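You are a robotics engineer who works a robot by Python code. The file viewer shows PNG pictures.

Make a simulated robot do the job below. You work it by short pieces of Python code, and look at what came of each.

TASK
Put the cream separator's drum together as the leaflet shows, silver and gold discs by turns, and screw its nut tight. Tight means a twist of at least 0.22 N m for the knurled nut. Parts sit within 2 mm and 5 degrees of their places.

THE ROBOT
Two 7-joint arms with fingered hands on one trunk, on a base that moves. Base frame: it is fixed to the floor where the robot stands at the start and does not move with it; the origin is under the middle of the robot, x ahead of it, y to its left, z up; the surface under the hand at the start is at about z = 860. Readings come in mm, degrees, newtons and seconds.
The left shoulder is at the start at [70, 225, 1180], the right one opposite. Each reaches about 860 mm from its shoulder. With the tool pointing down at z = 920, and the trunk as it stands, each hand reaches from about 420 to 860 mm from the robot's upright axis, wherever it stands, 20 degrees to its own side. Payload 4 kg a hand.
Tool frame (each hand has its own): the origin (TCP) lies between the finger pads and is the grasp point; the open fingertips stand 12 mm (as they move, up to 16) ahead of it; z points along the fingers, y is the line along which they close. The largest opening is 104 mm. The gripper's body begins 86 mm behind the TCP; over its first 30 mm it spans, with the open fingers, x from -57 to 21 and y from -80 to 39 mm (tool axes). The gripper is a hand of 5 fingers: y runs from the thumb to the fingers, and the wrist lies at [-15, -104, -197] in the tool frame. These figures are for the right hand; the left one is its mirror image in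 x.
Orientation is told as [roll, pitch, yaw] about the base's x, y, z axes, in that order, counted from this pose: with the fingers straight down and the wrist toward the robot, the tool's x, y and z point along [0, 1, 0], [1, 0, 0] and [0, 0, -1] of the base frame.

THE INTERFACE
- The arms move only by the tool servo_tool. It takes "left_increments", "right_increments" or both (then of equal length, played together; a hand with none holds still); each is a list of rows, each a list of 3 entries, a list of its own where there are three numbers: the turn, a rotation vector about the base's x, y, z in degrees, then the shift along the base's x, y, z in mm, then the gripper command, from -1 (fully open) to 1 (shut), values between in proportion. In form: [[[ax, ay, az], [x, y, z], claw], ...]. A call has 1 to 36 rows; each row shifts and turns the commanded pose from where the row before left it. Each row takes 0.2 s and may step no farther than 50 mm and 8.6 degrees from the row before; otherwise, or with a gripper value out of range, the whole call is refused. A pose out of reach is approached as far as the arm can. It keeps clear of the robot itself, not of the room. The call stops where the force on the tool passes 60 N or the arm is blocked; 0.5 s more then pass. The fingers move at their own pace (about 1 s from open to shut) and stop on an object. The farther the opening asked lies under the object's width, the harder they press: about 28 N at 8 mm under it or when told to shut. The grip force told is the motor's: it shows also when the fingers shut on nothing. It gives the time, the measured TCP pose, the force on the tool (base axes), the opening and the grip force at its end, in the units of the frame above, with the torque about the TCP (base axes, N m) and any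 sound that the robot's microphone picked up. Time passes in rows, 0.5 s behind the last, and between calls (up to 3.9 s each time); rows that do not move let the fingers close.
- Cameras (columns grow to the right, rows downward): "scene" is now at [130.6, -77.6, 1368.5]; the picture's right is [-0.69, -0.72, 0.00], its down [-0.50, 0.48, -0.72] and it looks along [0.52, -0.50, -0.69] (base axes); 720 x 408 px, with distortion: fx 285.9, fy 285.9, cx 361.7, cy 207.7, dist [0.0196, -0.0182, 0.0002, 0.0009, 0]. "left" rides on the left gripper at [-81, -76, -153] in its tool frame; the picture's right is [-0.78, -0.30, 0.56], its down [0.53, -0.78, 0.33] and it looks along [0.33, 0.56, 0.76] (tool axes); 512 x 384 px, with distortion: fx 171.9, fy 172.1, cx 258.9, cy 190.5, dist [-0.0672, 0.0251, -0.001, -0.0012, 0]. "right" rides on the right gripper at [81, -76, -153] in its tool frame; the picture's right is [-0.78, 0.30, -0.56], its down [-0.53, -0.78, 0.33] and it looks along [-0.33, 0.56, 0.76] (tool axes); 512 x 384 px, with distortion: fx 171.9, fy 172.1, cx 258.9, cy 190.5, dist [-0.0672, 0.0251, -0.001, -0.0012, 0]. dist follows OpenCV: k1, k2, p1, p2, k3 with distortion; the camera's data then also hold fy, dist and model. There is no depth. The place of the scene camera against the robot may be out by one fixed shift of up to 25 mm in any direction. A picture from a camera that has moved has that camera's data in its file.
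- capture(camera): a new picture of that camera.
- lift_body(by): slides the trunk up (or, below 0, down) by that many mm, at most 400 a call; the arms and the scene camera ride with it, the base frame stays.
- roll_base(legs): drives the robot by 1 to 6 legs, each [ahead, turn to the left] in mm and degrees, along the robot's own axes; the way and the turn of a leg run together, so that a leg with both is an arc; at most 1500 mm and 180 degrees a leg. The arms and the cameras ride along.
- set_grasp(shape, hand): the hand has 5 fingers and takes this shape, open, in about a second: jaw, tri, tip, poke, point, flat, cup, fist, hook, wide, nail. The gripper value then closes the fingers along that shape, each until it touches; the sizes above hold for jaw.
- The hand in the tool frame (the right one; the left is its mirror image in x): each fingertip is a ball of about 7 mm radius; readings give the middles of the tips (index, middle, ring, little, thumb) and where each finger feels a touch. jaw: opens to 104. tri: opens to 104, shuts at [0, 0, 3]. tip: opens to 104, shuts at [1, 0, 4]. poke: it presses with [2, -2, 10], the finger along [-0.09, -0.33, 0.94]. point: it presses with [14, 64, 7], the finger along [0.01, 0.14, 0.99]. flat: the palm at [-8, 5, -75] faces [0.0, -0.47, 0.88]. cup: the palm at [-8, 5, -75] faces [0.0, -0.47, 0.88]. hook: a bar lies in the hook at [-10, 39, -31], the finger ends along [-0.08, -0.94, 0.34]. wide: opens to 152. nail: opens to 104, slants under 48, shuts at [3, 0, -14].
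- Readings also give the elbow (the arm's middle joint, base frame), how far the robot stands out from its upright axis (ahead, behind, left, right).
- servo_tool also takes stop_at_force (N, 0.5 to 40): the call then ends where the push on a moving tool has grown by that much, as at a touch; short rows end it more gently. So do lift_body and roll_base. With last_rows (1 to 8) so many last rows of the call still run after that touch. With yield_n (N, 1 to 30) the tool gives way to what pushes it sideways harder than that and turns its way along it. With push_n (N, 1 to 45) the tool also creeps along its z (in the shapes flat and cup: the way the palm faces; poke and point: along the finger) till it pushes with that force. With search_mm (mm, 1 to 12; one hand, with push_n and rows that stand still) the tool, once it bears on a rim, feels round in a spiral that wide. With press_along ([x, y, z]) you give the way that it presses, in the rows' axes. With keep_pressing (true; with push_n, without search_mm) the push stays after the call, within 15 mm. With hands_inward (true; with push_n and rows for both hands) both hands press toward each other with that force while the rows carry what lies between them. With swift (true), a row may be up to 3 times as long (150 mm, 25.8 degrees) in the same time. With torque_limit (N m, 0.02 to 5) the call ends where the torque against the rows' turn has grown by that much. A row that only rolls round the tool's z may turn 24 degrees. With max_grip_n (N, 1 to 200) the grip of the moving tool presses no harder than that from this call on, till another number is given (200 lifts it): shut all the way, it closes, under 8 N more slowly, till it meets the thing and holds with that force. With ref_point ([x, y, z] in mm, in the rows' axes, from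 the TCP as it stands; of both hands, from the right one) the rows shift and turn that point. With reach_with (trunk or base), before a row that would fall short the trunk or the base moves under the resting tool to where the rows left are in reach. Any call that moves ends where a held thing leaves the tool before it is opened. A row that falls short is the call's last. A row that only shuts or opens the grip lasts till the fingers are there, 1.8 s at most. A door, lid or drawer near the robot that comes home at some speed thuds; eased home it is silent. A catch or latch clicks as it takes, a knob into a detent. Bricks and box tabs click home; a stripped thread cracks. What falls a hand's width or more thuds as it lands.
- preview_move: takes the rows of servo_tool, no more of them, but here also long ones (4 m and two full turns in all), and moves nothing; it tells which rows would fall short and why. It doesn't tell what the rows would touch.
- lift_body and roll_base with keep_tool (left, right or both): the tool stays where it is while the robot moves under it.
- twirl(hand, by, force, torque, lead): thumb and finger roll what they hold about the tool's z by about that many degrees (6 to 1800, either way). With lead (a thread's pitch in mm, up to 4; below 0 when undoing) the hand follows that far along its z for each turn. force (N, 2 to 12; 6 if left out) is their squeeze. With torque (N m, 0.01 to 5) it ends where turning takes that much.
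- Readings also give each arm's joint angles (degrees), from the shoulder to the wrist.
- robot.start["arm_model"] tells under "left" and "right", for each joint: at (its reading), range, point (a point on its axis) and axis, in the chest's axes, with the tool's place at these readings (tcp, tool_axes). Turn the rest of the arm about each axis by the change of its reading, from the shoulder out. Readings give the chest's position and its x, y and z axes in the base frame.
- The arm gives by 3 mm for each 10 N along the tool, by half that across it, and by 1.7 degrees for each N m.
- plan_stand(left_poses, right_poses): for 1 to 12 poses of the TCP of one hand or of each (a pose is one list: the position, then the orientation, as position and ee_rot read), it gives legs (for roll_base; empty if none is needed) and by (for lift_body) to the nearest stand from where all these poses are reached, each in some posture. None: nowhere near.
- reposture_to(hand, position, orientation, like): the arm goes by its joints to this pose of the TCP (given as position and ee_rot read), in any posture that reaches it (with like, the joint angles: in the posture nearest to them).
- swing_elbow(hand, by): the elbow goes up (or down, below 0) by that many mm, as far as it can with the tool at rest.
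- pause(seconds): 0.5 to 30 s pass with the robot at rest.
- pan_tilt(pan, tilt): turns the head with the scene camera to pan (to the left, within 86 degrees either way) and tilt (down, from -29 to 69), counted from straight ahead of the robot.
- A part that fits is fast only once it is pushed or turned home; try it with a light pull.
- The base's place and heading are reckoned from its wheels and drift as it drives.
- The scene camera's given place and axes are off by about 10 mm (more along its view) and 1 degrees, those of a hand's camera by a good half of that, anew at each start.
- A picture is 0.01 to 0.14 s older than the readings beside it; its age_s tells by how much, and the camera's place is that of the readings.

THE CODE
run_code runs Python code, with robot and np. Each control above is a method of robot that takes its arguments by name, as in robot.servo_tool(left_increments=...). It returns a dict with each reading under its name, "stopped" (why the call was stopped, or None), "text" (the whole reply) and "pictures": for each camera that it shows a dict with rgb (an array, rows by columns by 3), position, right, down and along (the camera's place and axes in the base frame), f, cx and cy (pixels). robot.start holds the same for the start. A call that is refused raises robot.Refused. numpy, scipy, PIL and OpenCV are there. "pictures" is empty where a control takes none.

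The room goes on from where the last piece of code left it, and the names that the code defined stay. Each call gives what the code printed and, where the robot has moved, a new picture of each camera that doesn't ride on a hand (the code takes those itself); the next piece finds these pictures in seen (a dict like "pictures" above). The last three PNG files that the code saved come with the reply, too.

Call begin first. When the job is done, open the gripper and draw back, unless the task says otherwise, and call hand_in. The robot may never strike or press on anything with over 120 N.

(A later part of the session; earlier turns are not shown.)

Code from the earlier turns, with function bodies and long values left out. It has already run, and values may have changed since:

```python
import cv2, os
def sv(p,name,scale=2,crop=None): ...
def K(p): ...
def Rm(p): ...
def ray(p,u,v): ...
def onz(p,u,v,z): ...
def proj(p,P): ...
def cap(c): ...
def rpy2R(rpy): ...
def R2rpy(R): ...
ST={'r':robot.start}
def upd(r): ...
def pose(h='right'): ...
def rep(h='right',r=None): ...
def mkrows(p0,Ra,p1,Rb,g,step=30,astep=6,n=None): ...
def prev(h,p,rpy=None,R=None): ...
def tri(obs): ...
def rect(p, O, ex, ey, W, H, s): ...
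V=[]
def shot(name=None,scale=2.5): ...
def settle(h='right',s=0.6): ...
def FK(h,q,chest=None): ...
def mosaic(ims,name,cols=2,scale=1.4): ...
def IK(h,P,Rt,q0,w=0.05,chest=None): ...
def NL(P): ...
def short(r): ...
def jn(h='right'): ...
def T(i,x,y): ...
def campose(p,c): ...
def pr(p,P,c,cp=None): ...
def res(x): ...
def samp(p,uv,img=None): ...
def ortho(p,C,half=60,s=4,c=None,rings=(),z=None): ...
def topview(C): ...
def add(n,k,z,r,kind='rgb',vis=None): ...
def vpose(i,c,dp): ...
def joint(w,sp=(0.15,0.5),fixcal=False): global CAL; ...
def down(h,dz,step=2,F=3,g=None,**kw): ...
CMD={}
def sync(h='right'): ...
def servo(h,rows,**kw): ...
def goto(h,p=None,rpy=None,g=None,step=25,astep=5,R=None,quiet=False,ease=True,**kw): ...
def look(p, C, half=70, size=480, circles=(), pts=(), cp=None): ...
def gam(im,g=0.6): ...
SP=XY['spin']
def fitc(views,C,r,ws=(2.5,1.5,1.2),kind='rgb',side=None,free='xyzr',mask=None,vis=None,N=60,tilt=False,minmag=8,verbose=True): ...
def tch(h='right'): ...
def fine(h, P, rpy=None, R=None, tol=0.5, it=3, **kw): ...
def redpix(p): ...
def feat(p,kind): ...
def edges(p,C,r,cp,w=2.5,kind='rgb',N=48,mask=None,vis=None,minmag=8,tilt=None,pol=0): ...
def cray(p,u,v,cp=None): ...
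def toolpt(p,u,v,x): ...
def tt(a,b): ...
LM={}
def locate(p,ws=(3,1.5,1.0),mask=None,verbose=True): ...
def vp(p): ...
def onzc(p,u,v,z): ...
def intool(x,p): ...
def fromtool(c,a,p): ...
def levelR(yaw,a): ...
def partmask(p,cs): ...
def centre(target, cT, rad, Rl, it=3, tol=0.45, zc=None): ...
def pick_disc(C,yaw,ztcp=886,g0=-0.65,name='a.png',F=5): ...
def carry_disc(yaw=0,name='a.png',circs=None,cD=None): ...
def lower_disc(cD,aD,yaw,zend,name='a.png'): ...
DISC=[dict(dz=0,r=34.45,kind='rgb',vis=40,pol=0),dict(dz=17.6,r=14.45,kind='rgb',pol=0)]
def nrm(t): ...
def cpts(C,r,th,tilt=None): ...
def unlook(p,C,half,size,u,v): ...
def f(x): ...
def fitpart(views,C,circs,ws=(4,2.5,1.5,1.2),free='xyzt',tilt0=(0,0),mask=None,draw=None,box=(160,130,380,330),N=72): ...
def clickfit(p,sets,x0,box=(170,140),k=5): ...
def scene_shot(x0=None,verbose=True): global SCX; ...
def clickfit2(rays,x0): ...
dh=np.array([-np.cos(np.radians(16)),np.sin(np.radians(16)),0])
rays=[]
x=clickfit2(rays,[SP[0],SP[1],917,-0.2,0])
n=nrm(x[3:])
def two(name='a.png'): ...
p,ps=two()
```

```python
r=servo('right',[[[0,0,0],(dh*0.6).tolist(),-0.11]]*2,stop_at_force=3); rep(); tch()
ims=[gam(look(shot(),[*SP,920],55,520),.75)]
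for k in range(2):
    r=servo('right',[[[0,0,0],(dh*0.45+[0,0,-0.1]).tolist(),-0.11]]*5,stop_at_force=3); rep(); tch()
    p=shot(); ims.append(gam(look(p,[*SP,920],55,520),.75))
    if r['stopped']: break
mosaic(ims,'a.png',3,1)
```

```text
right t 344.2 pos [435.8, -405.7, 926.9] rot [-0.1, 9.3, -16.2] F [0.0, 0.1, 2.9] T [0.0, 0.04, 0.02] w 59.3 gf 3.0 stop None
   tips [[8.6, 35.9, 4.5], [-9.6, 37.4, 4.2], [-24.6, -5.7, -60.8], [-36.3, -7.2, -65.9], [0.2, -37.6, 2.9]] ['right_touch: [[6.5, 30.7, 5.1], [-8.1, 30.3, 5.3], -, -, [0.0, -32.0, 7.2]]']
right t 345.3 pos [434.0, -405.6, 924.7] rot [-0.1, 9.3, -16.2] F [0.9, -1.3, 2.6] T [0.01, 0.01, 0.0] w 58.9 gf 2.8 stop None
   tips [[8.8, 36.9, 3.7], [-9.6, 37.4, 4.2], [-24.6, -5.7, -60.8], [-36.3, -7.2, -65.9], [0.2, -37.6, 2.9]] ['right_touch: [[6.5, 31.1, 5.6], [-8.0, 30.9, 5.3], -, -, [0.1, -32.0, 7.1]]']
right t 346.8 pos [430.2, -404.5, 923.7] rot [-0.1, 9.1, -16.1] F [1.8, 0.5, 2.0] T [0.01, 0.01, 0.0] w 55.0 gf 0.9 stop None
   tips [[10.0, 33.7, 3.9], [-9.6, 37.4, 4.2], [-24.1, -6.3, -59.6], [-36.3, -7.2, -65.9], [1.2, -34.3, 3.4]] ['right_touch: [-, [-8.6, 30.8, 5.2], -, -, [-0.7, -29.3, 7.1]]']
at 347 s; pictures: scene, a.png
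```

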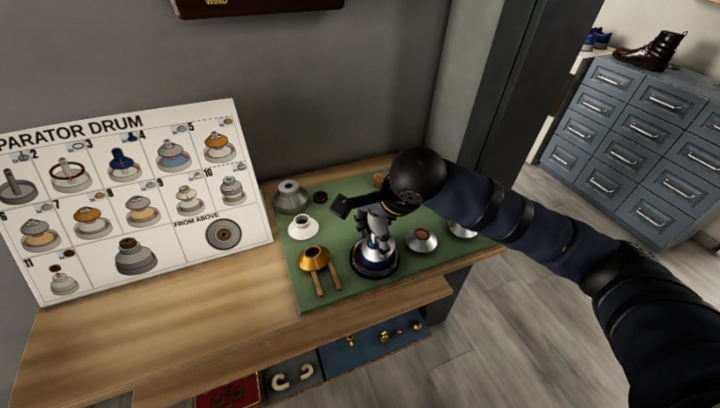

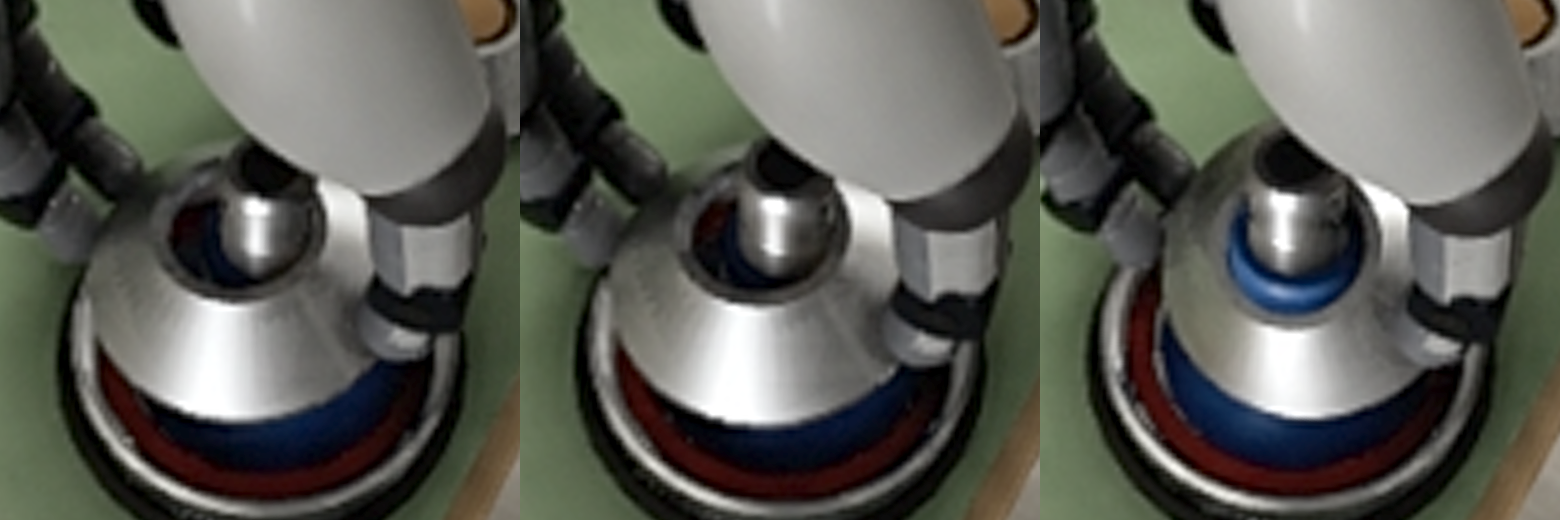

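```python
r=down('right',10,step=1.5,F=3); tch()
r=servo('right',[[[0,0,0],[0,0,0],-0.6]]*2); rep(); tch()
goto('right',CMD['right'][0]+[0,0,55],[0,0,-10],step=8,stop_at_force=4); settle(); pa=shot(); locate(pa)
goto('right',[440,-480,972],[0,0,0],step=15); goto('right',[440,-490,940],[0,0,0],step=15); settle(); pb=shot(); locate(pb); ps=scene_shot()
x=fitpart([pa,pb,ps],[*SP,884],DISC,ws=(3,2,1.2))
mosaic([gam(look(q,[*SP,905],55,520,[(x[:3],34.45),(x[:3]+[0,0,17.6],17.5)]),.75) for q in (ps,pa,pb)],'a.png',3,1)
```

```text
right t 348.9 pos [431.2, -404.0, 913.7] rot [-0.2, 9.3, -16.3] F [0.6, -0.5, -0.2] T [0.01, 0.0, 0.0] w 57.3 gf 0.2 stop stopped in row 7 (right hand): the held thing left the tool; the commanded pose is now the measured one
   tips [[9.4, 35.9, 3.8], [-8.5, 36.5, 4.2], [-24.9, -7.2, -56.3], [-35.7, -7.3, -61.8], [-0.5, -35.2, 2.7]] []
right t 349.9 pos [431.2, -404.0, 913.8] rot [-0.2, 9.3, -16.3] F [-0.6, -0.2, -0.9] T [-0.05, 0.01, 0.0] w 83.9 gf 0.1 stop None
   tips [[9.0, 48.6, 3.9], [-9.6, 48.6, 4.0], [-24.9, -7.2, -56.3], [-35.7, -7.3, -61.8], [0.6, -48.7, 2.7]] ['right_mean force: [0.22, 0.36, -0.19]']
right t 353.0 pos [430.7, -404.5, 969.2] rot [-0.1, -0.3, -10.0] F [0.3, 0.2, -0.2] T [0.0, -0.02, 0.04] w 84.4 gf 0.1 stop None
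locate [-0.01  0.25 -0.12 -0.19 -0.57 -0.05] n 278 med 0.2
right t 355.9 pos [440.8, -480.6, 971.4] rot [0.2, 0.1, -0.2] F [0.1, -0.2, -0.4] T [0.02, 0.04, 0.02] w 84.4 gf 0.1 stop None
right t 357.8 pos [439.8, -490.5, 939.7] rot [0.2, 0.1, -0.2] F [0.5, 0.9, -0.1] T [-0.01, 0.02, 0.03] w 84.4 gf 0.1 stop None
locate [ 0.13 -0.02 -0.07 -1.38  0.26  0.94] n 292 med 0.2
scene [-1.3  0.4 -0.2  7.5 -9.  -4.4] 321 0.21
part [ 427.3 -405.1  884.2] rel axis [-1.8  0.4] tilt [-8.8 -6.1] n 178 med 0.3
at 358 s; pictures: scene, a.png
```

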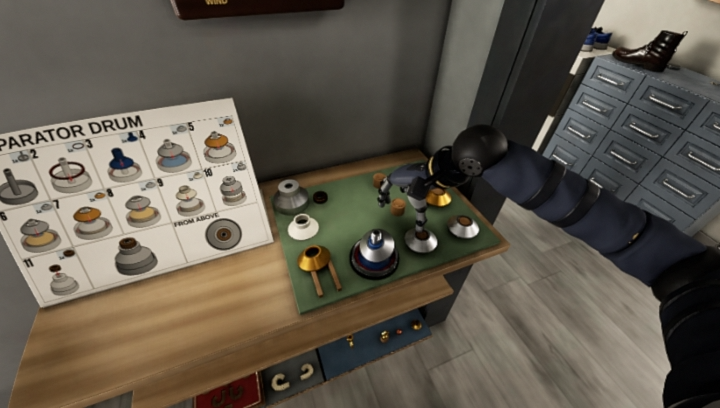

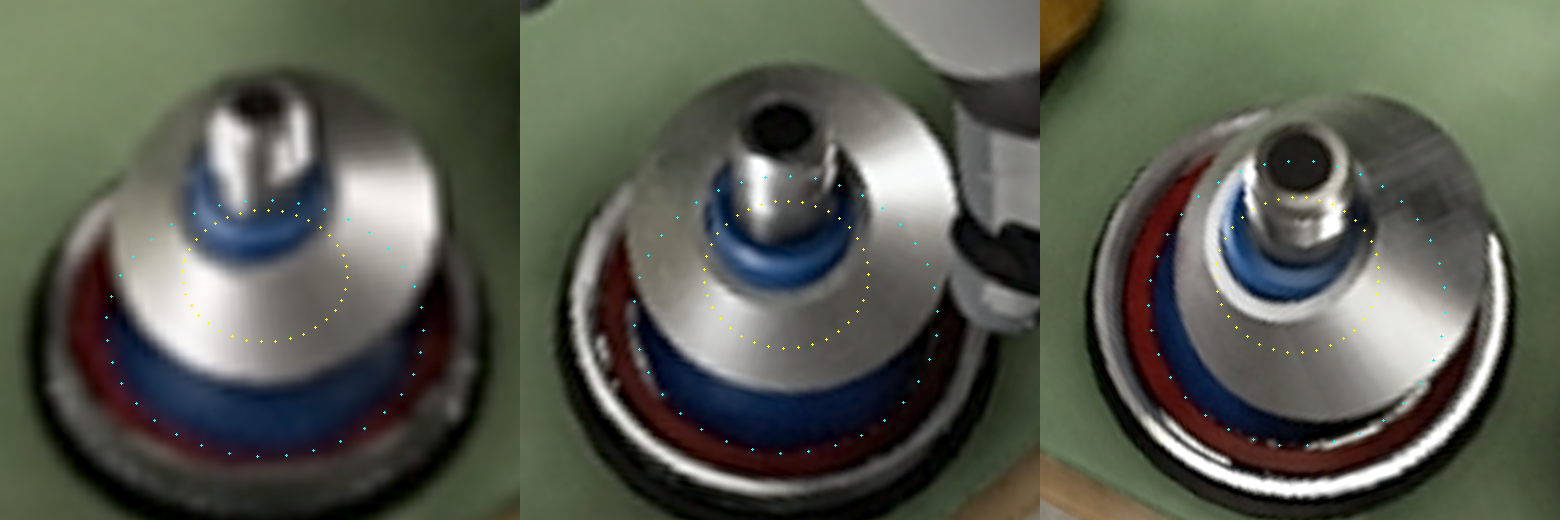

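```python
rays=[]
for q,x0,rim,hole in [(ps,0,[(112,220),(120,300),(170,360),(260,384),(350,358),(420,290),(443,210),(410,125),(340,78),(150,130)],[]),(pa,520,[(626,230),(640,310),(700,372),(790,391),(880,360),(940,295),(930,140),(870,85),(790,64),(700,95),(645,160)],[(725,285),(770,302),(830,285),(868,235)]),(pb,1040,[(1176,280),(1195,350),(1260,408),(1340,422),(1420,390),(1475,320),(1486,220),(1440,125),(1360,93),(1200,190)],[(1204,240),(1220,295),(1280,322),(1340,302),(1378,245)])]:
    for L,dz,r_ in((rim,-1,34.45),(hole,17.6,17.5)):
        for u,v in L: rays.append((unlook(q,[*SP,905],55,520,u-x0,v),dz,r_))
x=clickfit2(rays,[SP[0],SP[1]-6,912,0,-0.4]); n=nrm(x[3:])
print('hole',(x[:3]+17.6*n-[*SP,0]).round(1).tolist(),'tilt',np.degrees(np.arccos(n[2])),'az',np.degrees(np.arctan2(n[1],n[0])))
mosaic([gam(look(q,[*SP,925],30,520),.7) for q in (ps,pa,pb)],'a.png',3,1)
```

```text
click [ 5.000e-01 -4.400e+00  9.127e+02] [  7.3 -20.7] 0.63
hole [-1.6, 1.8, 929.0] tilt 21.798341433583257 az 108.77375720618119
at 358 s; pictures: a.png
```

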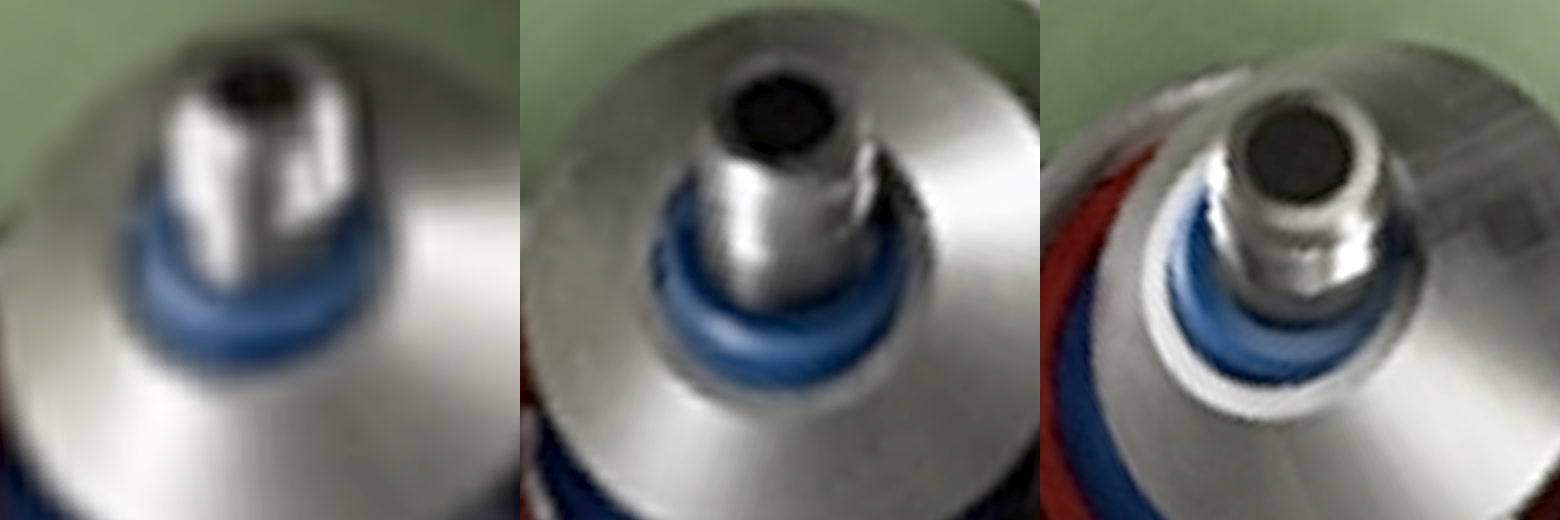

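```python
Rt=rpy2R([0,0,0]); thT=np.array([0,-50.5,3])
Tt=np.r_[SP+[10.0,-32.0],935.5]-Rt@thT
goto('right',[Tt[0],Tt[1]-25,968],[0,0,0],step=15,g=-0.65); goto('right',[Tt[0],Tt[1],960],step=10,stop_at_force=3); goto('right',Tt+[0,0,3],step=5,stop_at_force=3); settle()
ims=[gam(look(shot(),[*SP,915],55,520),.75)]
for k in range(2):
    r=servo('right',[[[0,0,0],[0.02,-0.06,-0.9],-0.65]]*8,stop_at_force=3); rep(); tch()
    p=shot(); ims.append(gam(look(p,[*SP,915],55,520),.75))
    if r['stopped']: break
mosaic(ims,'a.png',3,1)
```

```text
right t 360.6 pos [489.2, -463.8, 968.8] rot [0.2, 0.1, -0.2] F [0.0, 0.2, -0.5] T [-0.01, -0.03, 0.04] w 86.7 gf 0.1 stop None
right t 362.5 pos [489.5, -438.8, 960.2] rot [0.1, 0.1, 0.3] F [-0.4, 0.0, 0.1] T [0.02, -0.04, 0.01] w 86.7 gf 0.0 stop None
right t 364.5 pos [490.6, -437.9, 940.3] rot [0.1, 0.1, 0.2] F [0.4, 0.2, -0.3] T [0.0, -0.01, -0.02] w 86.7 gf 0.2 stop None
right t 367.1 pos [491.9, -436.7, 934.0] rot [0.1, 0.1, 0.3] F [-0.4, 0.0, -0.9] T [-0.01, 0.01, 0.03] w 86.7 gf 0.0 stop None
   tips [[8.0, 49.7, 3.8], [-8.8, 50.2, 3.9], [-24.9, -7.2, -56.3], [-35.7, -7.3, -61.8], [0.1, -50.9, 2.3]] []
right t 369.0 pos [490.0, -439.6, 926.0] rot [0.1, 0.1, 0.2] F [-0.4, -0.8, 0.9] T [-0.02, 0.03, 0.0] w 86.7 gf 0.0 stop None
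   tips [[8.0, 49.7, 3.8], [-8.8, 50.2, 3.9], [-24.9, -7.2, -56.3], [-35.7, -7.3, -61.8], [0.1, -50.9, 2.3]] []
at 369 s; pictures: scene, a.png
```

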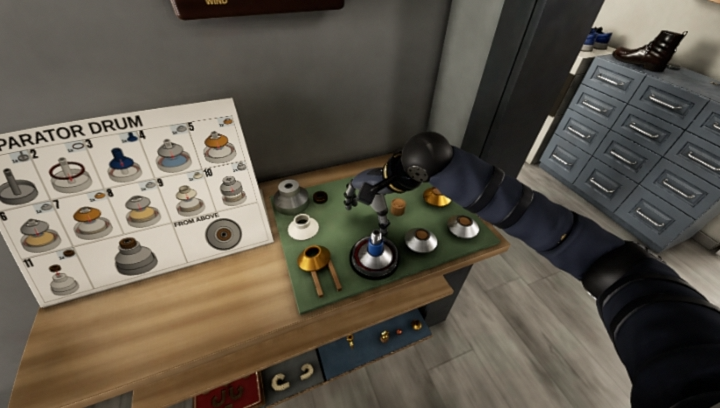

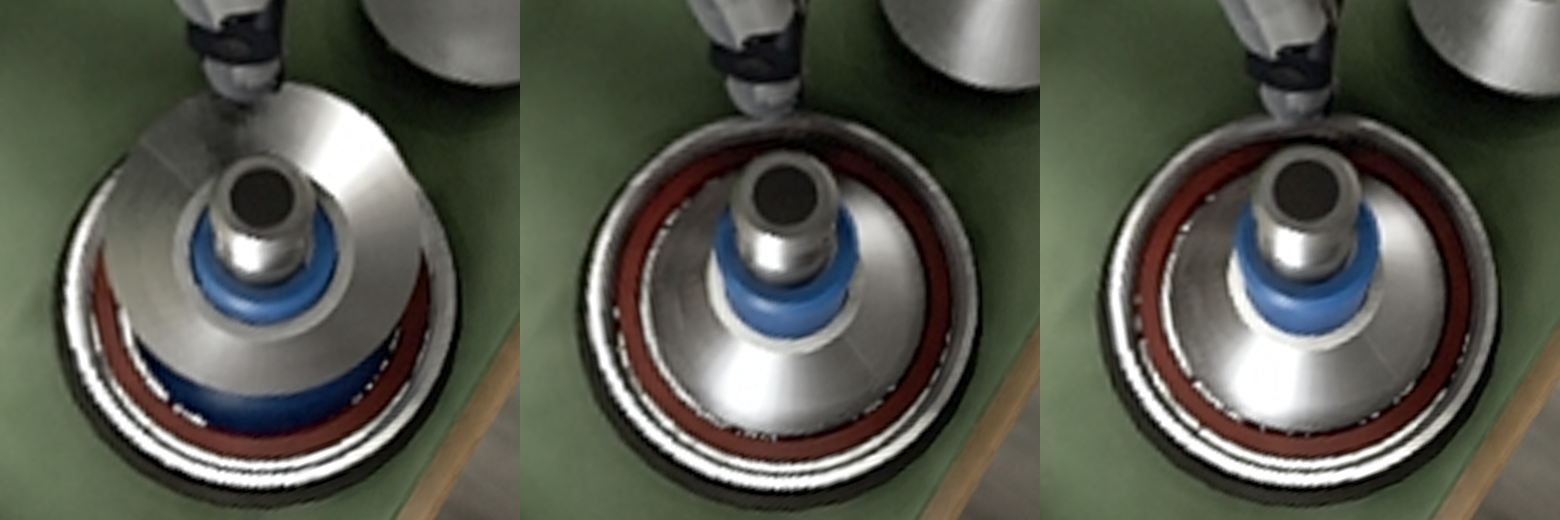

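```python
def stack_top(views,z0,name=None,rr=17.5):
    out=fitc(views,[*SP,z0],rr,side='near',ws=(3,1.5,1.0),mask=None,free='z')
    return out
pa=V[-1]; locate(pa)
goto('right',CMD['right'][0]+[0,0,45],step=12); 
goto('right',[440,-440,975],[0,0,-30],step=15); settle(); pb=shot(); locate(pb)
x=fitpart([pa,pb],[*SP,885],[dict(dz=17.6,r=17.5,side='near'),dict(dz=0,r=34.45,vis=40)],ws=(2.5,1.5,1.0),free='xyz')
mosaic([gam(look(q,[*SP,900],50,600,[(x[:3],34.45),(x[:3]+[0,0,17.6],17.5),([*SP,931],9.5)]),.75) for q in (pa,pb)],'b.png',2,1)
goto('right',[456,-620,960],[0,0,-30],step=20)
p=pick_disc([456.4,-645.9,883.5],-30,ztcp=887.3,g0=-0.6)
```

```text
locate [ 0.13  0.07 -0.07  0.19  0.49 -0.47] n 280 med 0.21
right t 371.1 pos [489.9, -438.8, 972.5] rot [0.1, 0.1, 0.3] F [0.1, 0.0, 0.1] T [-0.01, 0.02, -0.02] w 86.7 gf 0.1 stop None
right t 373.5 pos [441.1, -440.0, 974.3] rot [0.1, -0.1, -30.0] F [0.0, -0.6, 0.7] T [-0.01, 0.0, 0.01] w 86.7 gf 0.0 stop None
locate [ 0.07  0.11  0.01  0.84 -0.36 -0.44] n 248 med 0.15
part [ 428.  -405.8  884.6] rel axis [-1.1 -0.3] tilt [0. 0.] n 150 med 0.25
right t 377.3 pos [455.7, -620.9, 960.0] rot [0.1, -0.1, -30.0] F [0.3, 0.0, -0.2] T [0.02, -0.02, -0.01] w 86.7 gf 0.0 stop None
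right t 379.2 pos [456.3, -646.4, 924.5] rot [0.1, -0.1, -30.0] F [0.2, 0.2, 0.0] T [-0.01, 0.01, 0.0] w 87.1 gf 0.1 stop None
right t 381.4 pos [456.2, -646.1, 896.1] rot [0.1, -0.1, -30.0] F [-0.3, 0.9, -0.5] T [0.01, 0.01, 0.03] w 87.1 gf 0.0 stop None
right t 382.8 pos [456.7, -646.1, 887.5] rot [0.1, -0.1, -30.0] F [-0.2, -0.6, 0.0] T [0.0, 0.01, -0.01] w 87.1 gf 0.1 stop None
   tips [[9.5, 47.7, 4.1], [-9.1, 49.4, 3.7], [-25.5, -6.7, -54.9], [-37.2, -8.2, -62.5], [0.2, -49.8, 5.0]] ['right_mean force: [-0.35, 0.07, 0.22]']
   q [37.2, 58.9, -34.2, 93.7, 47.5, -65.8, 31.7] elbow [51.3, -587.0, 1048.8] chest [54.0, -47.0, 1181.7]
locate [ 0.04 -0.08 -0.09 -0.17 -1.9  -0.24] n 77 med 0.24
disc in tool [ 1.7 -1.2  3.8]
at 383 s; pictures: scene, b.png, a.png
```

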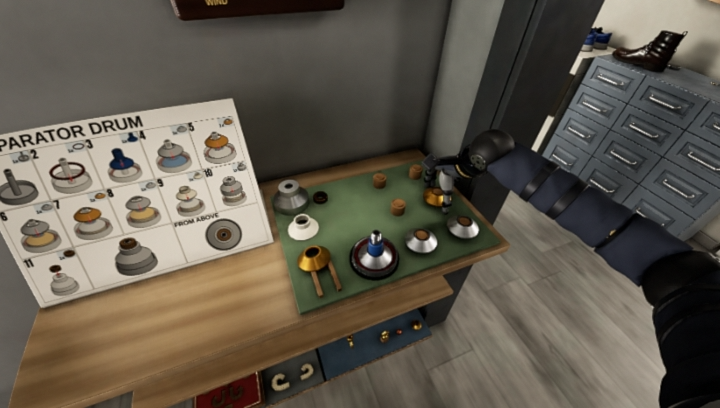

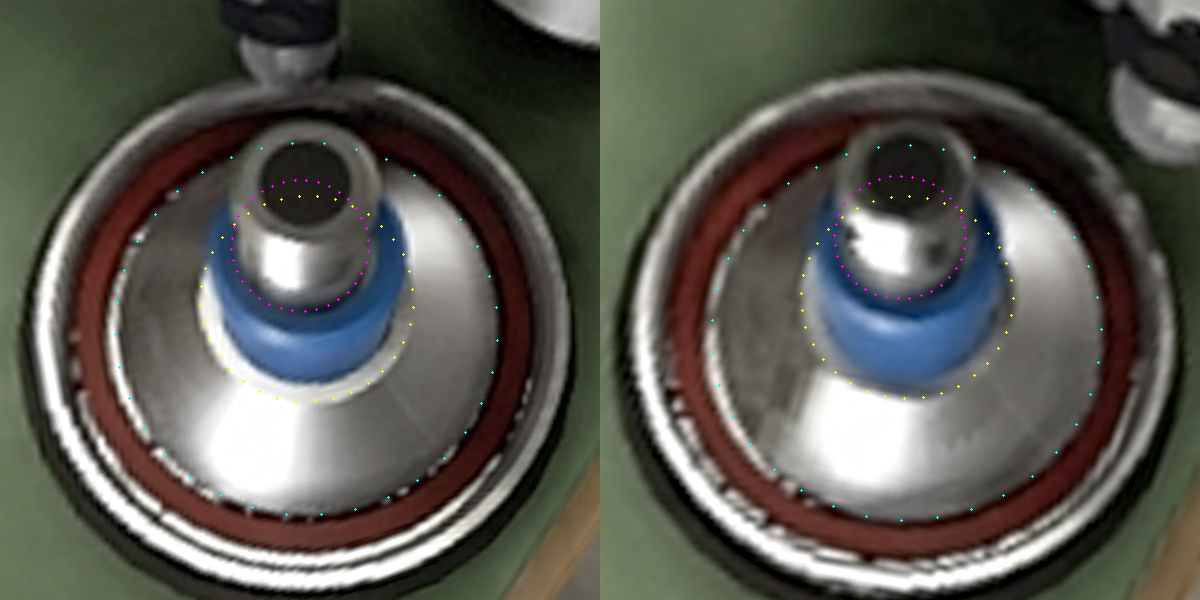

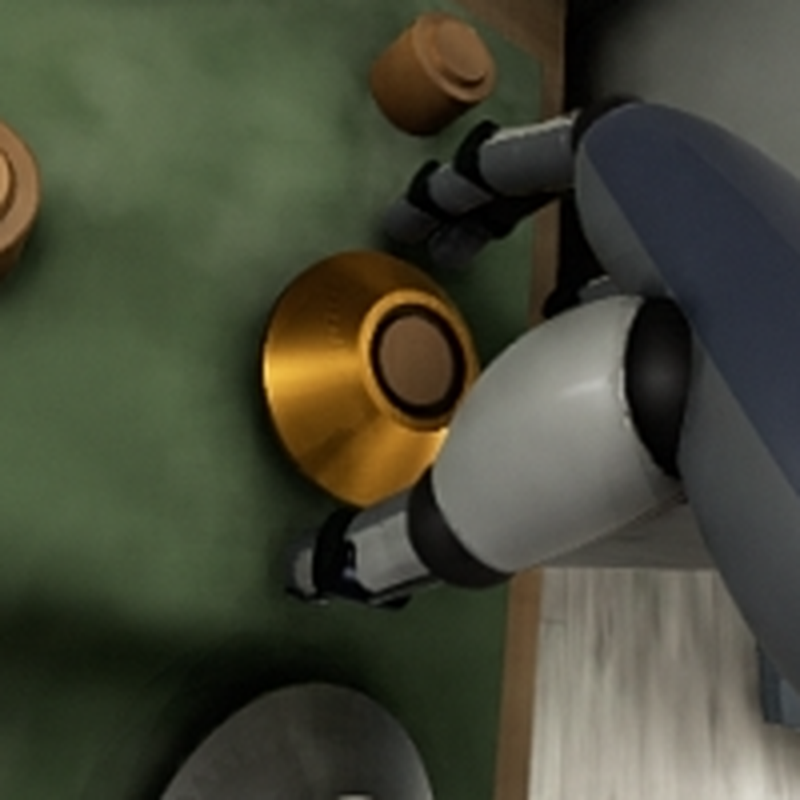

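```python
DISCG=[dict(dz=0,r=34.45,kind='grn',vis=40,pol=1),dict(dz=17.6,r=14.45,kind='rgb',pol=0)]
def grip_disc(F=12,name='a.png'):
    r=servo('right',[[[0,0,0],[0,0,0],1]]*2,max_grip_n=4); settle(0.8); tch()
    r=servo('right',[[[0,0,0],[0,0,0],1]]*3,max_grip_n=F); settle(0.6); rep(); tch()
    r=servo('right',[[[0,0,0],[0,0,1.5],1]]*2+[[[0,0,0],[0,0,3],1]]*3,stop_at_force=4); settle(); rep(); tch()
    p=shot(); x=fitpart([p],p['tcp']+p['Rt']@[0,-.5,3.5],DISCG,ws=(4,2,1.2),draw=name,box=(180,130,360,310)); c,a=intool(x,p); print(c.round(1),a.round(3)); return c,a
LM.pop('g2_rim')
cD,aD=grip_disc()
```

```text
tips [[9.1, 33.7, 3.8], [-9.3, 32.9, 4.3], [-25.6, -5.8, -60.7], [-36.6, -7.1, -67.0], [-0.1, -42.9, 3.7]] ['right_mean force: [0.29, -0.07, -0.06]', 'right_touch: [[8.3, 28.6, 3.1], [-7.4, 27.8, 3.5], -, -, [-0.6, -37.5, -1.5]]']
right t 387.9 pos [459.5, -648.3, 888.8] rot [0.1, -0.3, -29.9] F [2.4, -2.4, 0.1] T [-0.05, -0.04, -0.02] w 31.8 gf 11.8 stop None
   tips [[9.1, 22.7, 3.6], [-7.8, 20.2, 3.7], [-25.9, -4.2, -66.0], [-36.8, -4.6, -69.0], [1.0, -24.6, 1.7]] ['right_mean force: [2.56, -2.21, 0.75]', 'right_touch: [[8.9, 17.4, 2.6], [-6.9, 14.6, 3.3], -, -, [1.0, -19.1, 3.2]]']
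right t 389.8 pos [459.6, -648.6, 889.4] rot [0.1, -0.3, -29.9] F [2.0, -1.0, -2.2] T [-0.09, -0.14, -0.01] w 31.4 gf 12.2 stop None
   tips [[9.1, 22.7, 3.6], [-8.5, 19.3, 3.8], [-25.9, -4.2, -66.0], [-36.8, -4.6, -69.0], [1.3, -25.0, 3.5]] ['right_mean force: [1.94, -1.61, -2.23]', 'right_touch: [[9.4, 16.8, 3.3], [-7.5, 14.8, 3.8], -, -, [2.1, -19.2, 3.4]]']
part [ 460.4 -654.2  875.5] rel axis [  31.3 -248.7] tilt [0.3 2.9] n 21 med 0.23
[-4.5  3.4 13.9] [-0.046  0.026 -0.999]
at 390 s; pictures: scene, a.png
```

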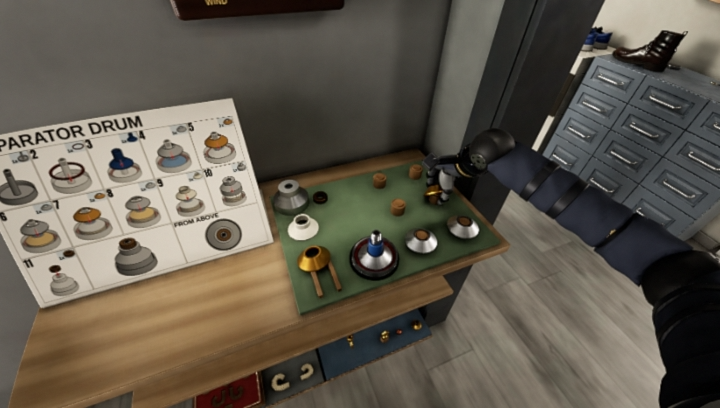

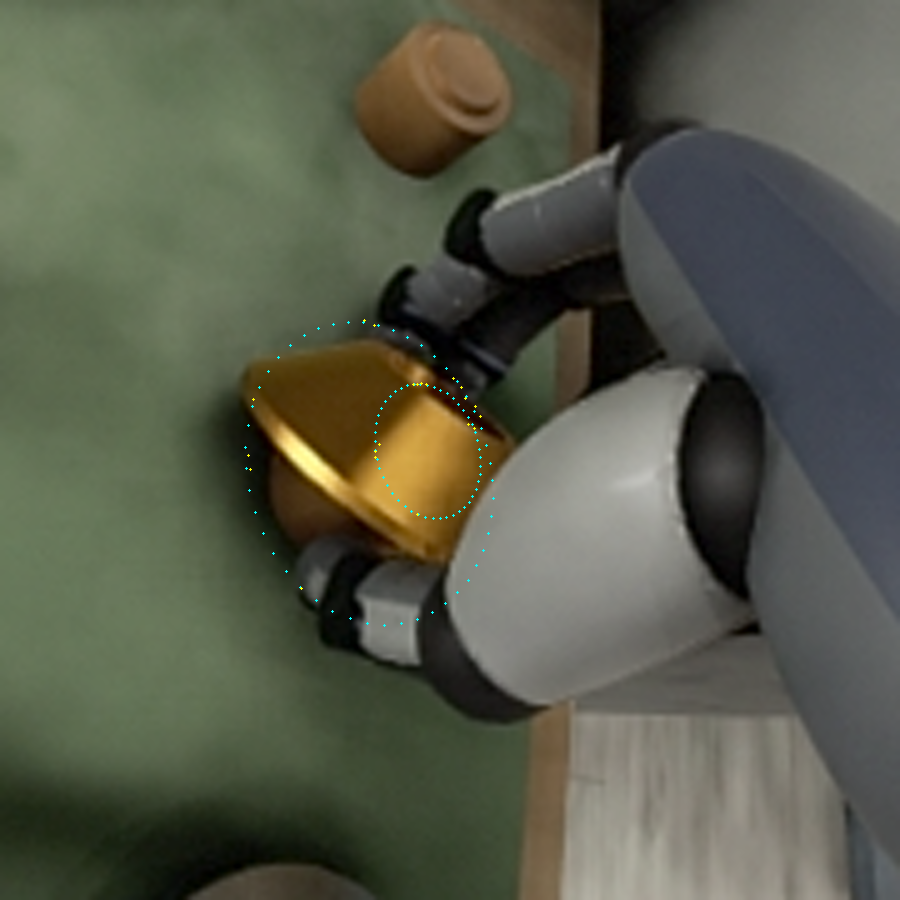

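```python
ims=[]
for g in [0.3,0.15,0.0,-0.2,-0.4,-0.65]:
    r=servo('right',[[[0,0,0],[0,0,0],g]],max_grip_n=5); print(g,r['right_gripper_width'],r['right_wrist_force'],[l for l in r['text'].split('\n') if 'right_touch' in l or 'sound' in l])
    p=shot(); ims.append(cv2.resize(gam(p['rgb'][150:300,200:350],.75),None,fx=3.4,fy=3.4,interpolation=cv2.INTER_CUBIC))
mosaic(ims,'a.png',3,1); rep()
```

```text
0.3 35.4 [0.0, -0.5, -0.2] ['right_touch: [[8.4, 18.1, 4.3], [-7.2, 15.6, 3.1], -, -, -]']
0.15 45.4 [-1.2, -0.1, 0.5] []
0.0 51.4 [1.2, 0.4, -1.0] []
-0.2 59.5 [-0.2, 0.3, 0.1] []
-0.4 70.4 [0.0, 0.6, 0.2] []
-0.65 83.2 [0.2, 0.5, 0.1] []
right t 394.7 pos [456.2, -647.9, 888.8] rot [0.2, 0.0, -29.9] F [0.2, 0.5, 0.1] T [0.01, 0.0, 0.01] w 83.2 gf 0.1 stop None
at 395 s; pictures: scene, a.png
```

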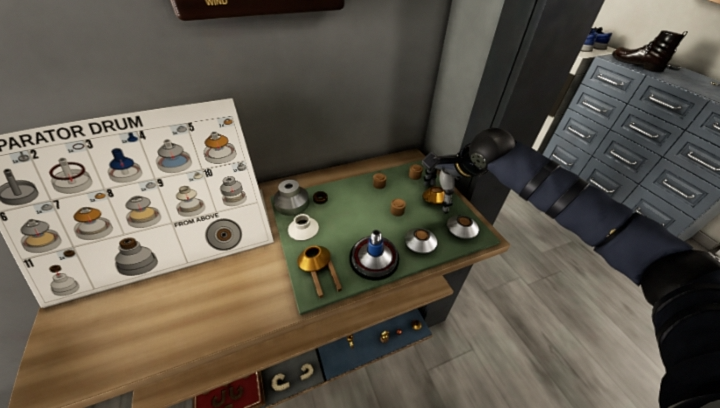

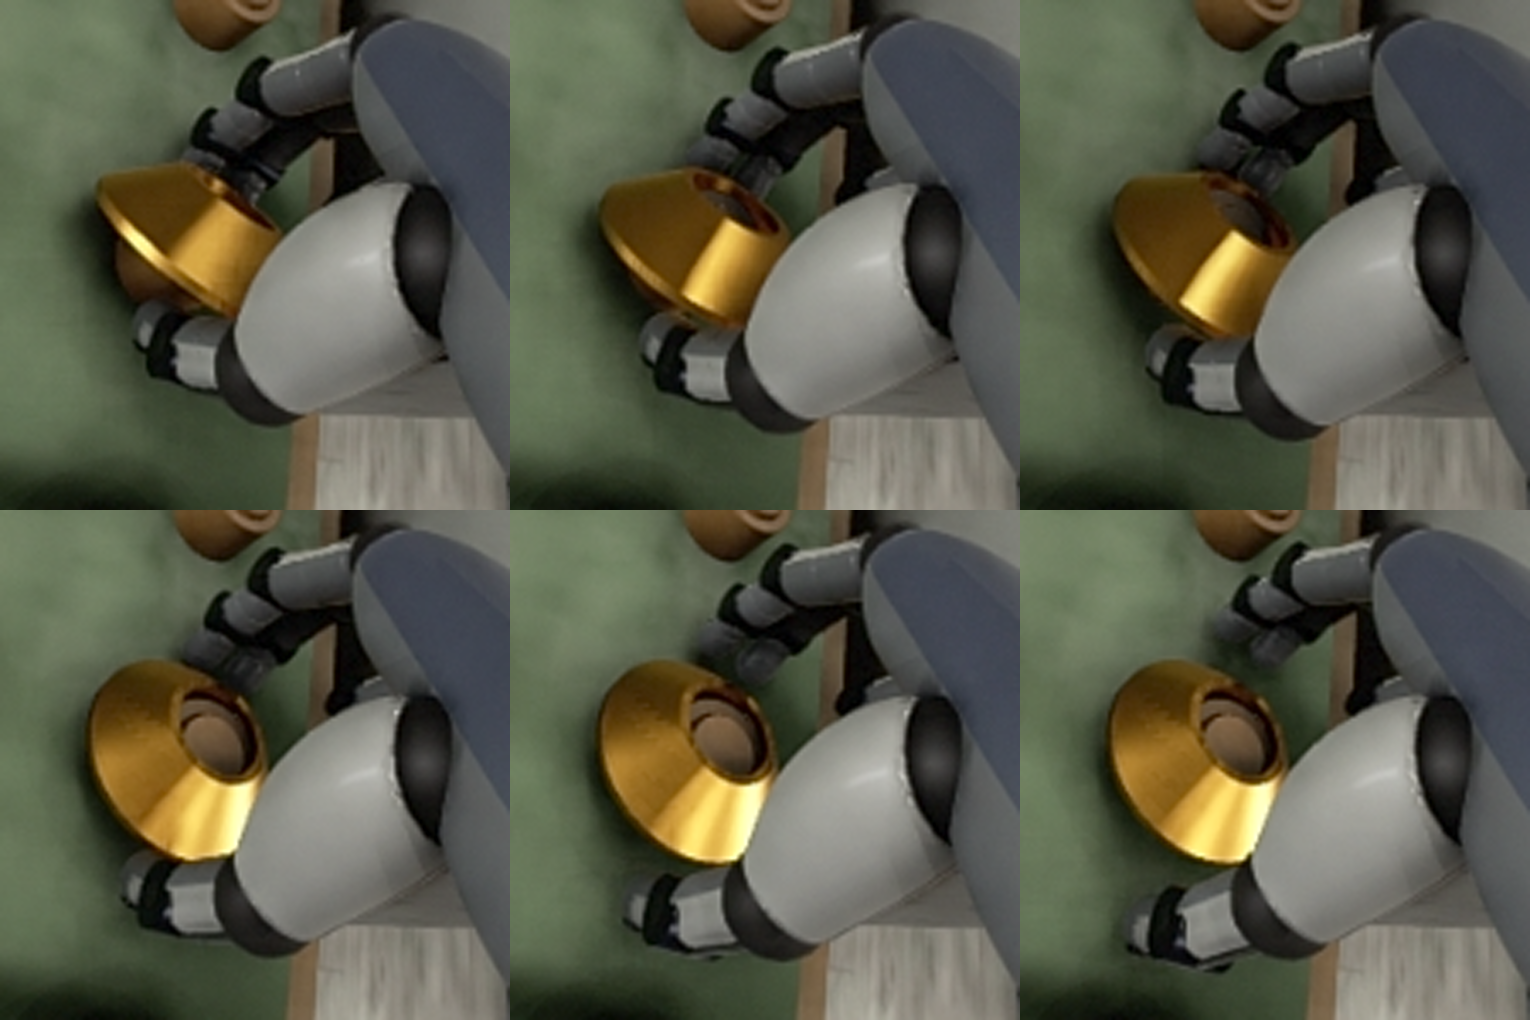

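```python
pa=V[-1]; locate(pa)
goto('right',CMD['right'][0]+[0,0,50],step=10,stop_at_force=3)
goto('right',[470,-665,940],[0,0,-50],step=15); settle(); pb=shot(); locate(pb)
goto('right',[510,-630,940],[0,0,0],step=15); settle(); pc=shot(); locate(pc); ps=scene_shot()
G2=[458,-647,890]
mosaic([gam(look(q,G2,50,500),.75) for q in (pa,pb,pc,ps)],'a.png',2,1)
```

```text
locate [ 0.04 -0.07 -0.02 -0.57 -0.95  0.54] n 70 med 0.23
right t 397.5 pos [456.9, -647.5, 941.2] rot [0.2, 0.0, -29.9] F [-0.2, 0.1, 0.1] T [0.02, 0.01, 0.04] w 83.2 gf 0.1 stop None
right t 398.8 pos [467.1, -663.1, 941.5] rot [0.2, -0.1, -49.9] F [0.2, 1.1, 0.2] T [0.0, -0.03, 0.03] w 83.2 gf 0.0 stop None
locate [-0.03 -0.02 -0.06 -0.97 -0.31 -0.09] n 72 med 0.17
right t 402.8 pos [507.9, -627.7, 939.1] rot [0.2, 0.3, -0.1] F [-0.2, 0.1, 0.3] T [-0.03, 0.03, 0.02] w 83.2 gf 0.0 stop None
locate [-0.01  0.02  0.11  0.07 -1.22  0.3 ] n 114 med 0.14
scene [-1.3  0.4 -0.1  6.7 -9.3 -5.1] 309 0.22
at 403 s; pictures: scene, a.png
```

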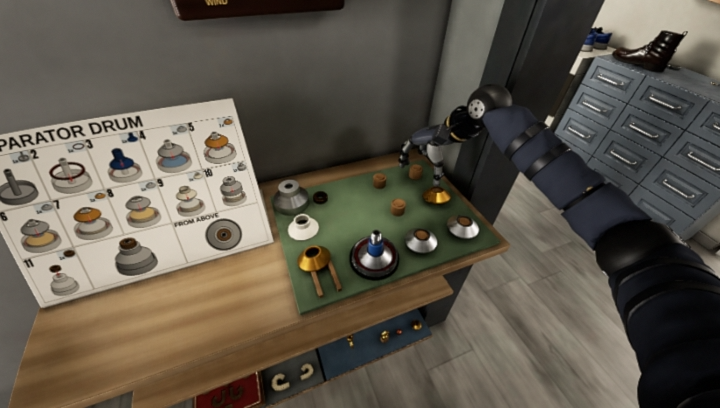

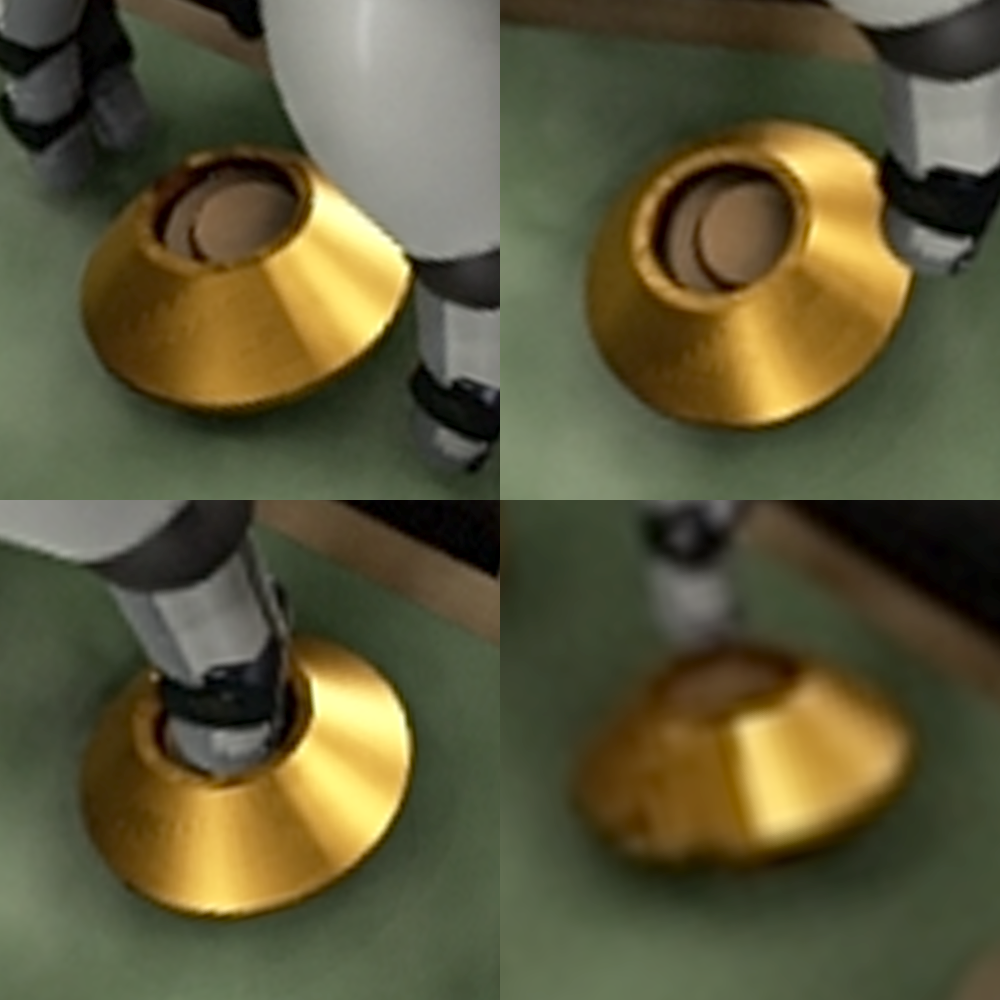

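```python
rays=[]
for q,x0,y0,rim,hole in [(pa,0,0,[(80,310),(100,365),(160,402),(230,410),(320,385),(390,325)],[(145,235),(170,268),(230,272),(290,243),(315,195),(290,155),(220,150)]),(pb,500,0,[(586,300),(605,375),(670,420),(750,428),(840,390),(900,315),(860,155),(780,121),(620,205)],[(631,235),(655,295),(715,310),(785,275),(809,205),(770,150),(690,155)]),(pc,0,500,[(80,800),(110,870),(180,912),(260,914),(350,870),(408,780),(395,690),(330,640)],[(137,735),(165,778),(230,787),(300,750)])]:
    for L,dz,r_ in((rim,-1,34.45),(hole,17.6,17.5)):
        for u,v in L: rays.append((unlook(q,G2,50,500,u-x0,v-y0),dz,r_))
x=clickfit2(rays,[458,-647,886,-0.1,0])
x=fitpart([pa,pb,pc],x[:3],DISCG,ws=(1.5,1.2),tilt0=x[3:]); n=nrm(x[3:])
print(x[:3],'hole',(x[:3]+17.6*n).round(1).tolist(),'tilt',np.degrees(np.arccos(n[2])),'az',np.degrees(np.arctan2(n[1],n[0])))
xg=x
```

```text
click [  30.5 -241.4  884.2] [-13.    4.9] 0.38
part [ 459.6 -647.6  882.7] rel axis [  30.4 -242.1] tilt [-12.1   3.5] n 221 med 0.22
[ 459.57935914 -647.58576684  882.72888175] hole [463.3, -648.7, 899.9] tilt 12.612968379151315 az -16.094621424671008
at 403 s; pictures: none, as the robot has not moved
```

```python
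goto('right',[465,-640,950],[0,0,-20],step=15)
r=upd(robot.set_grasp(shape='poke',hand='right')); rep(); tch()
r=servo('right',[[[0,0,0],[0,0,0],1]]*2); rep(); tch()
p=shot(); sv(p,'a.png',4,(160,130,360,330))
```

```text
right t 405.8 pos [461.4, -639.2, 949.3] rot [0.0, 0.2, -20.2] F [-0.4, 0.6, -0.3] T [0.01, -0.03, 0.01] w 83.2 gf 0.0 stop None
right t 407.4 pos [461.1, -639.2, 949.5] rot [0.0, 0.1, -20.1] F [-0.3, 0.0, -0.2] T [-0.02, 0.01, -0.03] w 0.1 gf 0.0 stop None
   tips [[1.9, 4.3, 3.7], [-9.3, -3.0, -45.0], [-25.3, -7.3, -49.4], [-38.1, -8.7, -57.3], [11.9, 0.1, -37.5]] []
right t 408.0 pos [461.2, -639.4, 949.3] rot [0.0, 0.2, -20.1] F [-0.4, 0.8, 0.5] T [0.03, 0.02, 0.01] w 0.1 gf 0.0 stop None
   tips [[1.7, 0.8, 3.0], [-9.3, -3.4, -46.7], [-25.3, -7.6, -56.0], [-36.8, -8.8, -62.2], [6.1, -3.4, -40.3]] ['right_mean force: [0.0, -0.03, 0.09]']
at 408 s; pictures: scene, a.png
```

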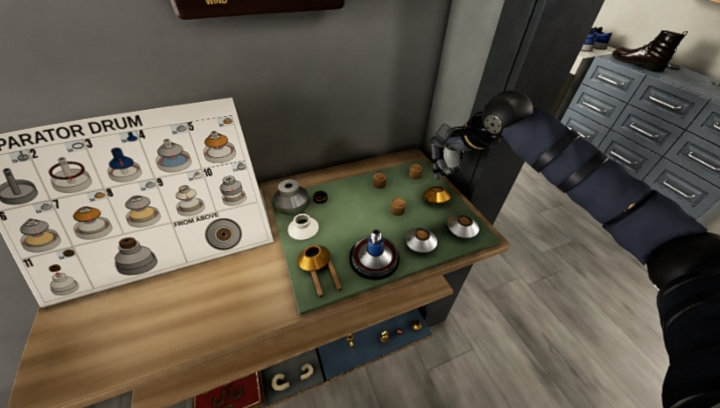

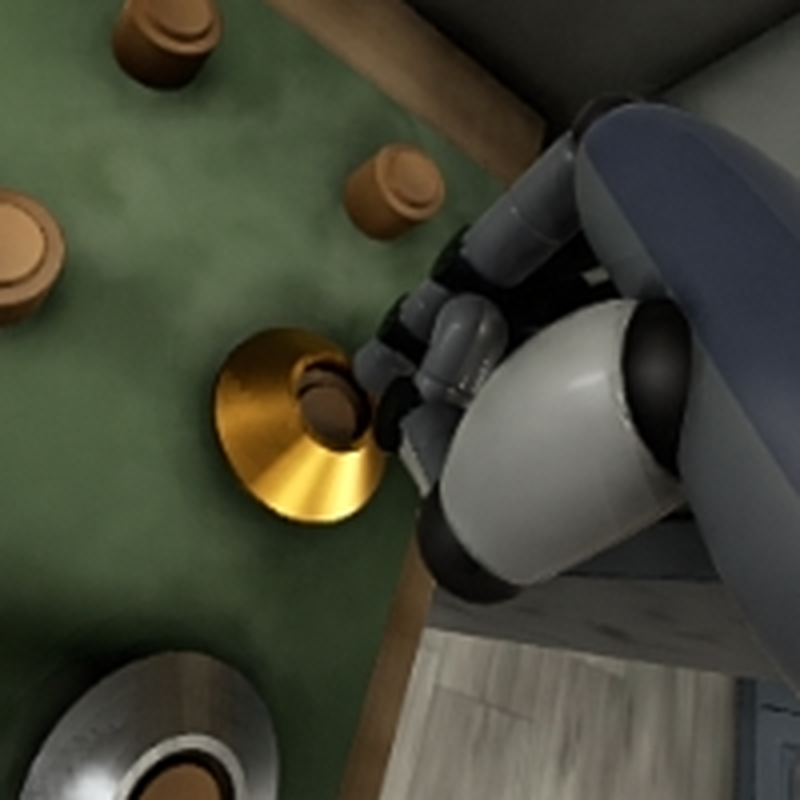

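```python
Rt=rpy2R([0,0,-18]); u=np.array([np.cos(np.radians(-18)),np.sin(np.radians(-18)),0])
tipT=np.array([1.7,0.8,3.0]); B=np.array([463.3,-648.7,0])-11.5*u+[0,0,911.5]
Tt=B-Rt@tipT
goto('right',Tt+[0,0,8],[0,0,-18],step=8); r=down('right',14,step=0.8,F=1.5); tch()
p=shot(); ims=[gam(look(p,G2,50,500),.75)]
r=servo('right',[[[0,0,0],[0,0,0],1]]*2+[[[0,0,0],(-u*0.7).tolist(),1]]*9,push_n=1.5); rep(); tch()
p=shot(); ims.append(gam(look(p,G2,50,500),.75))
goto('right',CMD['right'][0]+[0,0,25],step=5); settle(); p=shot(); ims.append(gam(look(p,G2,50,500),.75))
mosaic(ims,'a.png',3,1)
```

```text
right t 410.0 pos [448.2, -645.5, 922.3] rot [0.1, 0.1, -17.8] F [-0.3, -0.2, -0.4] T [-0.02, 0.01, 0.0] w 0.1 gf 0.0 stop None
right t 413.2 pos [446.7, -644.7, 914.0] rot [0.1, 0.1, -17.8] F [-0.2, 0.6, 1.0] T [-0.01, -0.02, 0.02] w 0.1 gf 0.0 stop stopped in row 14 (right hand): the force on the tool changed by as much as was asked; the commanded pose now lies on the row's line, as far along as the tool got
   tips [[2.7, 0.3, 3.1], [-9.3, -3.4, -46.7], [-25.3, -7.6, -56.0], [-36.8, -8.8, -62.2], [6.1, -3.4, -40.3]] ['right_touch: [[1.8, -1.6, 8.9], -, -, -, -]']
right t 415.9 pos [441.1, -644.3, 914.3] rot [0.1, 0.1, -17.8] F [0.5, 0.0, 1.8] T [0.0, 0.0, 0.03] w 0.1 gf 0.0 stop None
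   tips [[1.9, 3.1, 4.2], [-9.3, -3.4, -46.7], [-25.3, -7.6, -56.0], [-36.8, -8.8, -62.2], [6.1, -3.4, -40.3]] ['right_touch: [[0.5, 2.7, 10.2], -, -, -, -]']
right t 418.1 pos [442.6, -643.7, 938.1] rot [0.1, 0.1, -17.8] F [-0.9, -0.3, -0.1] T [-0.02, 0.03, 0.0] w 0.1 gf 0.1 stop None
at 419 s; pictures: scene, a.png
```

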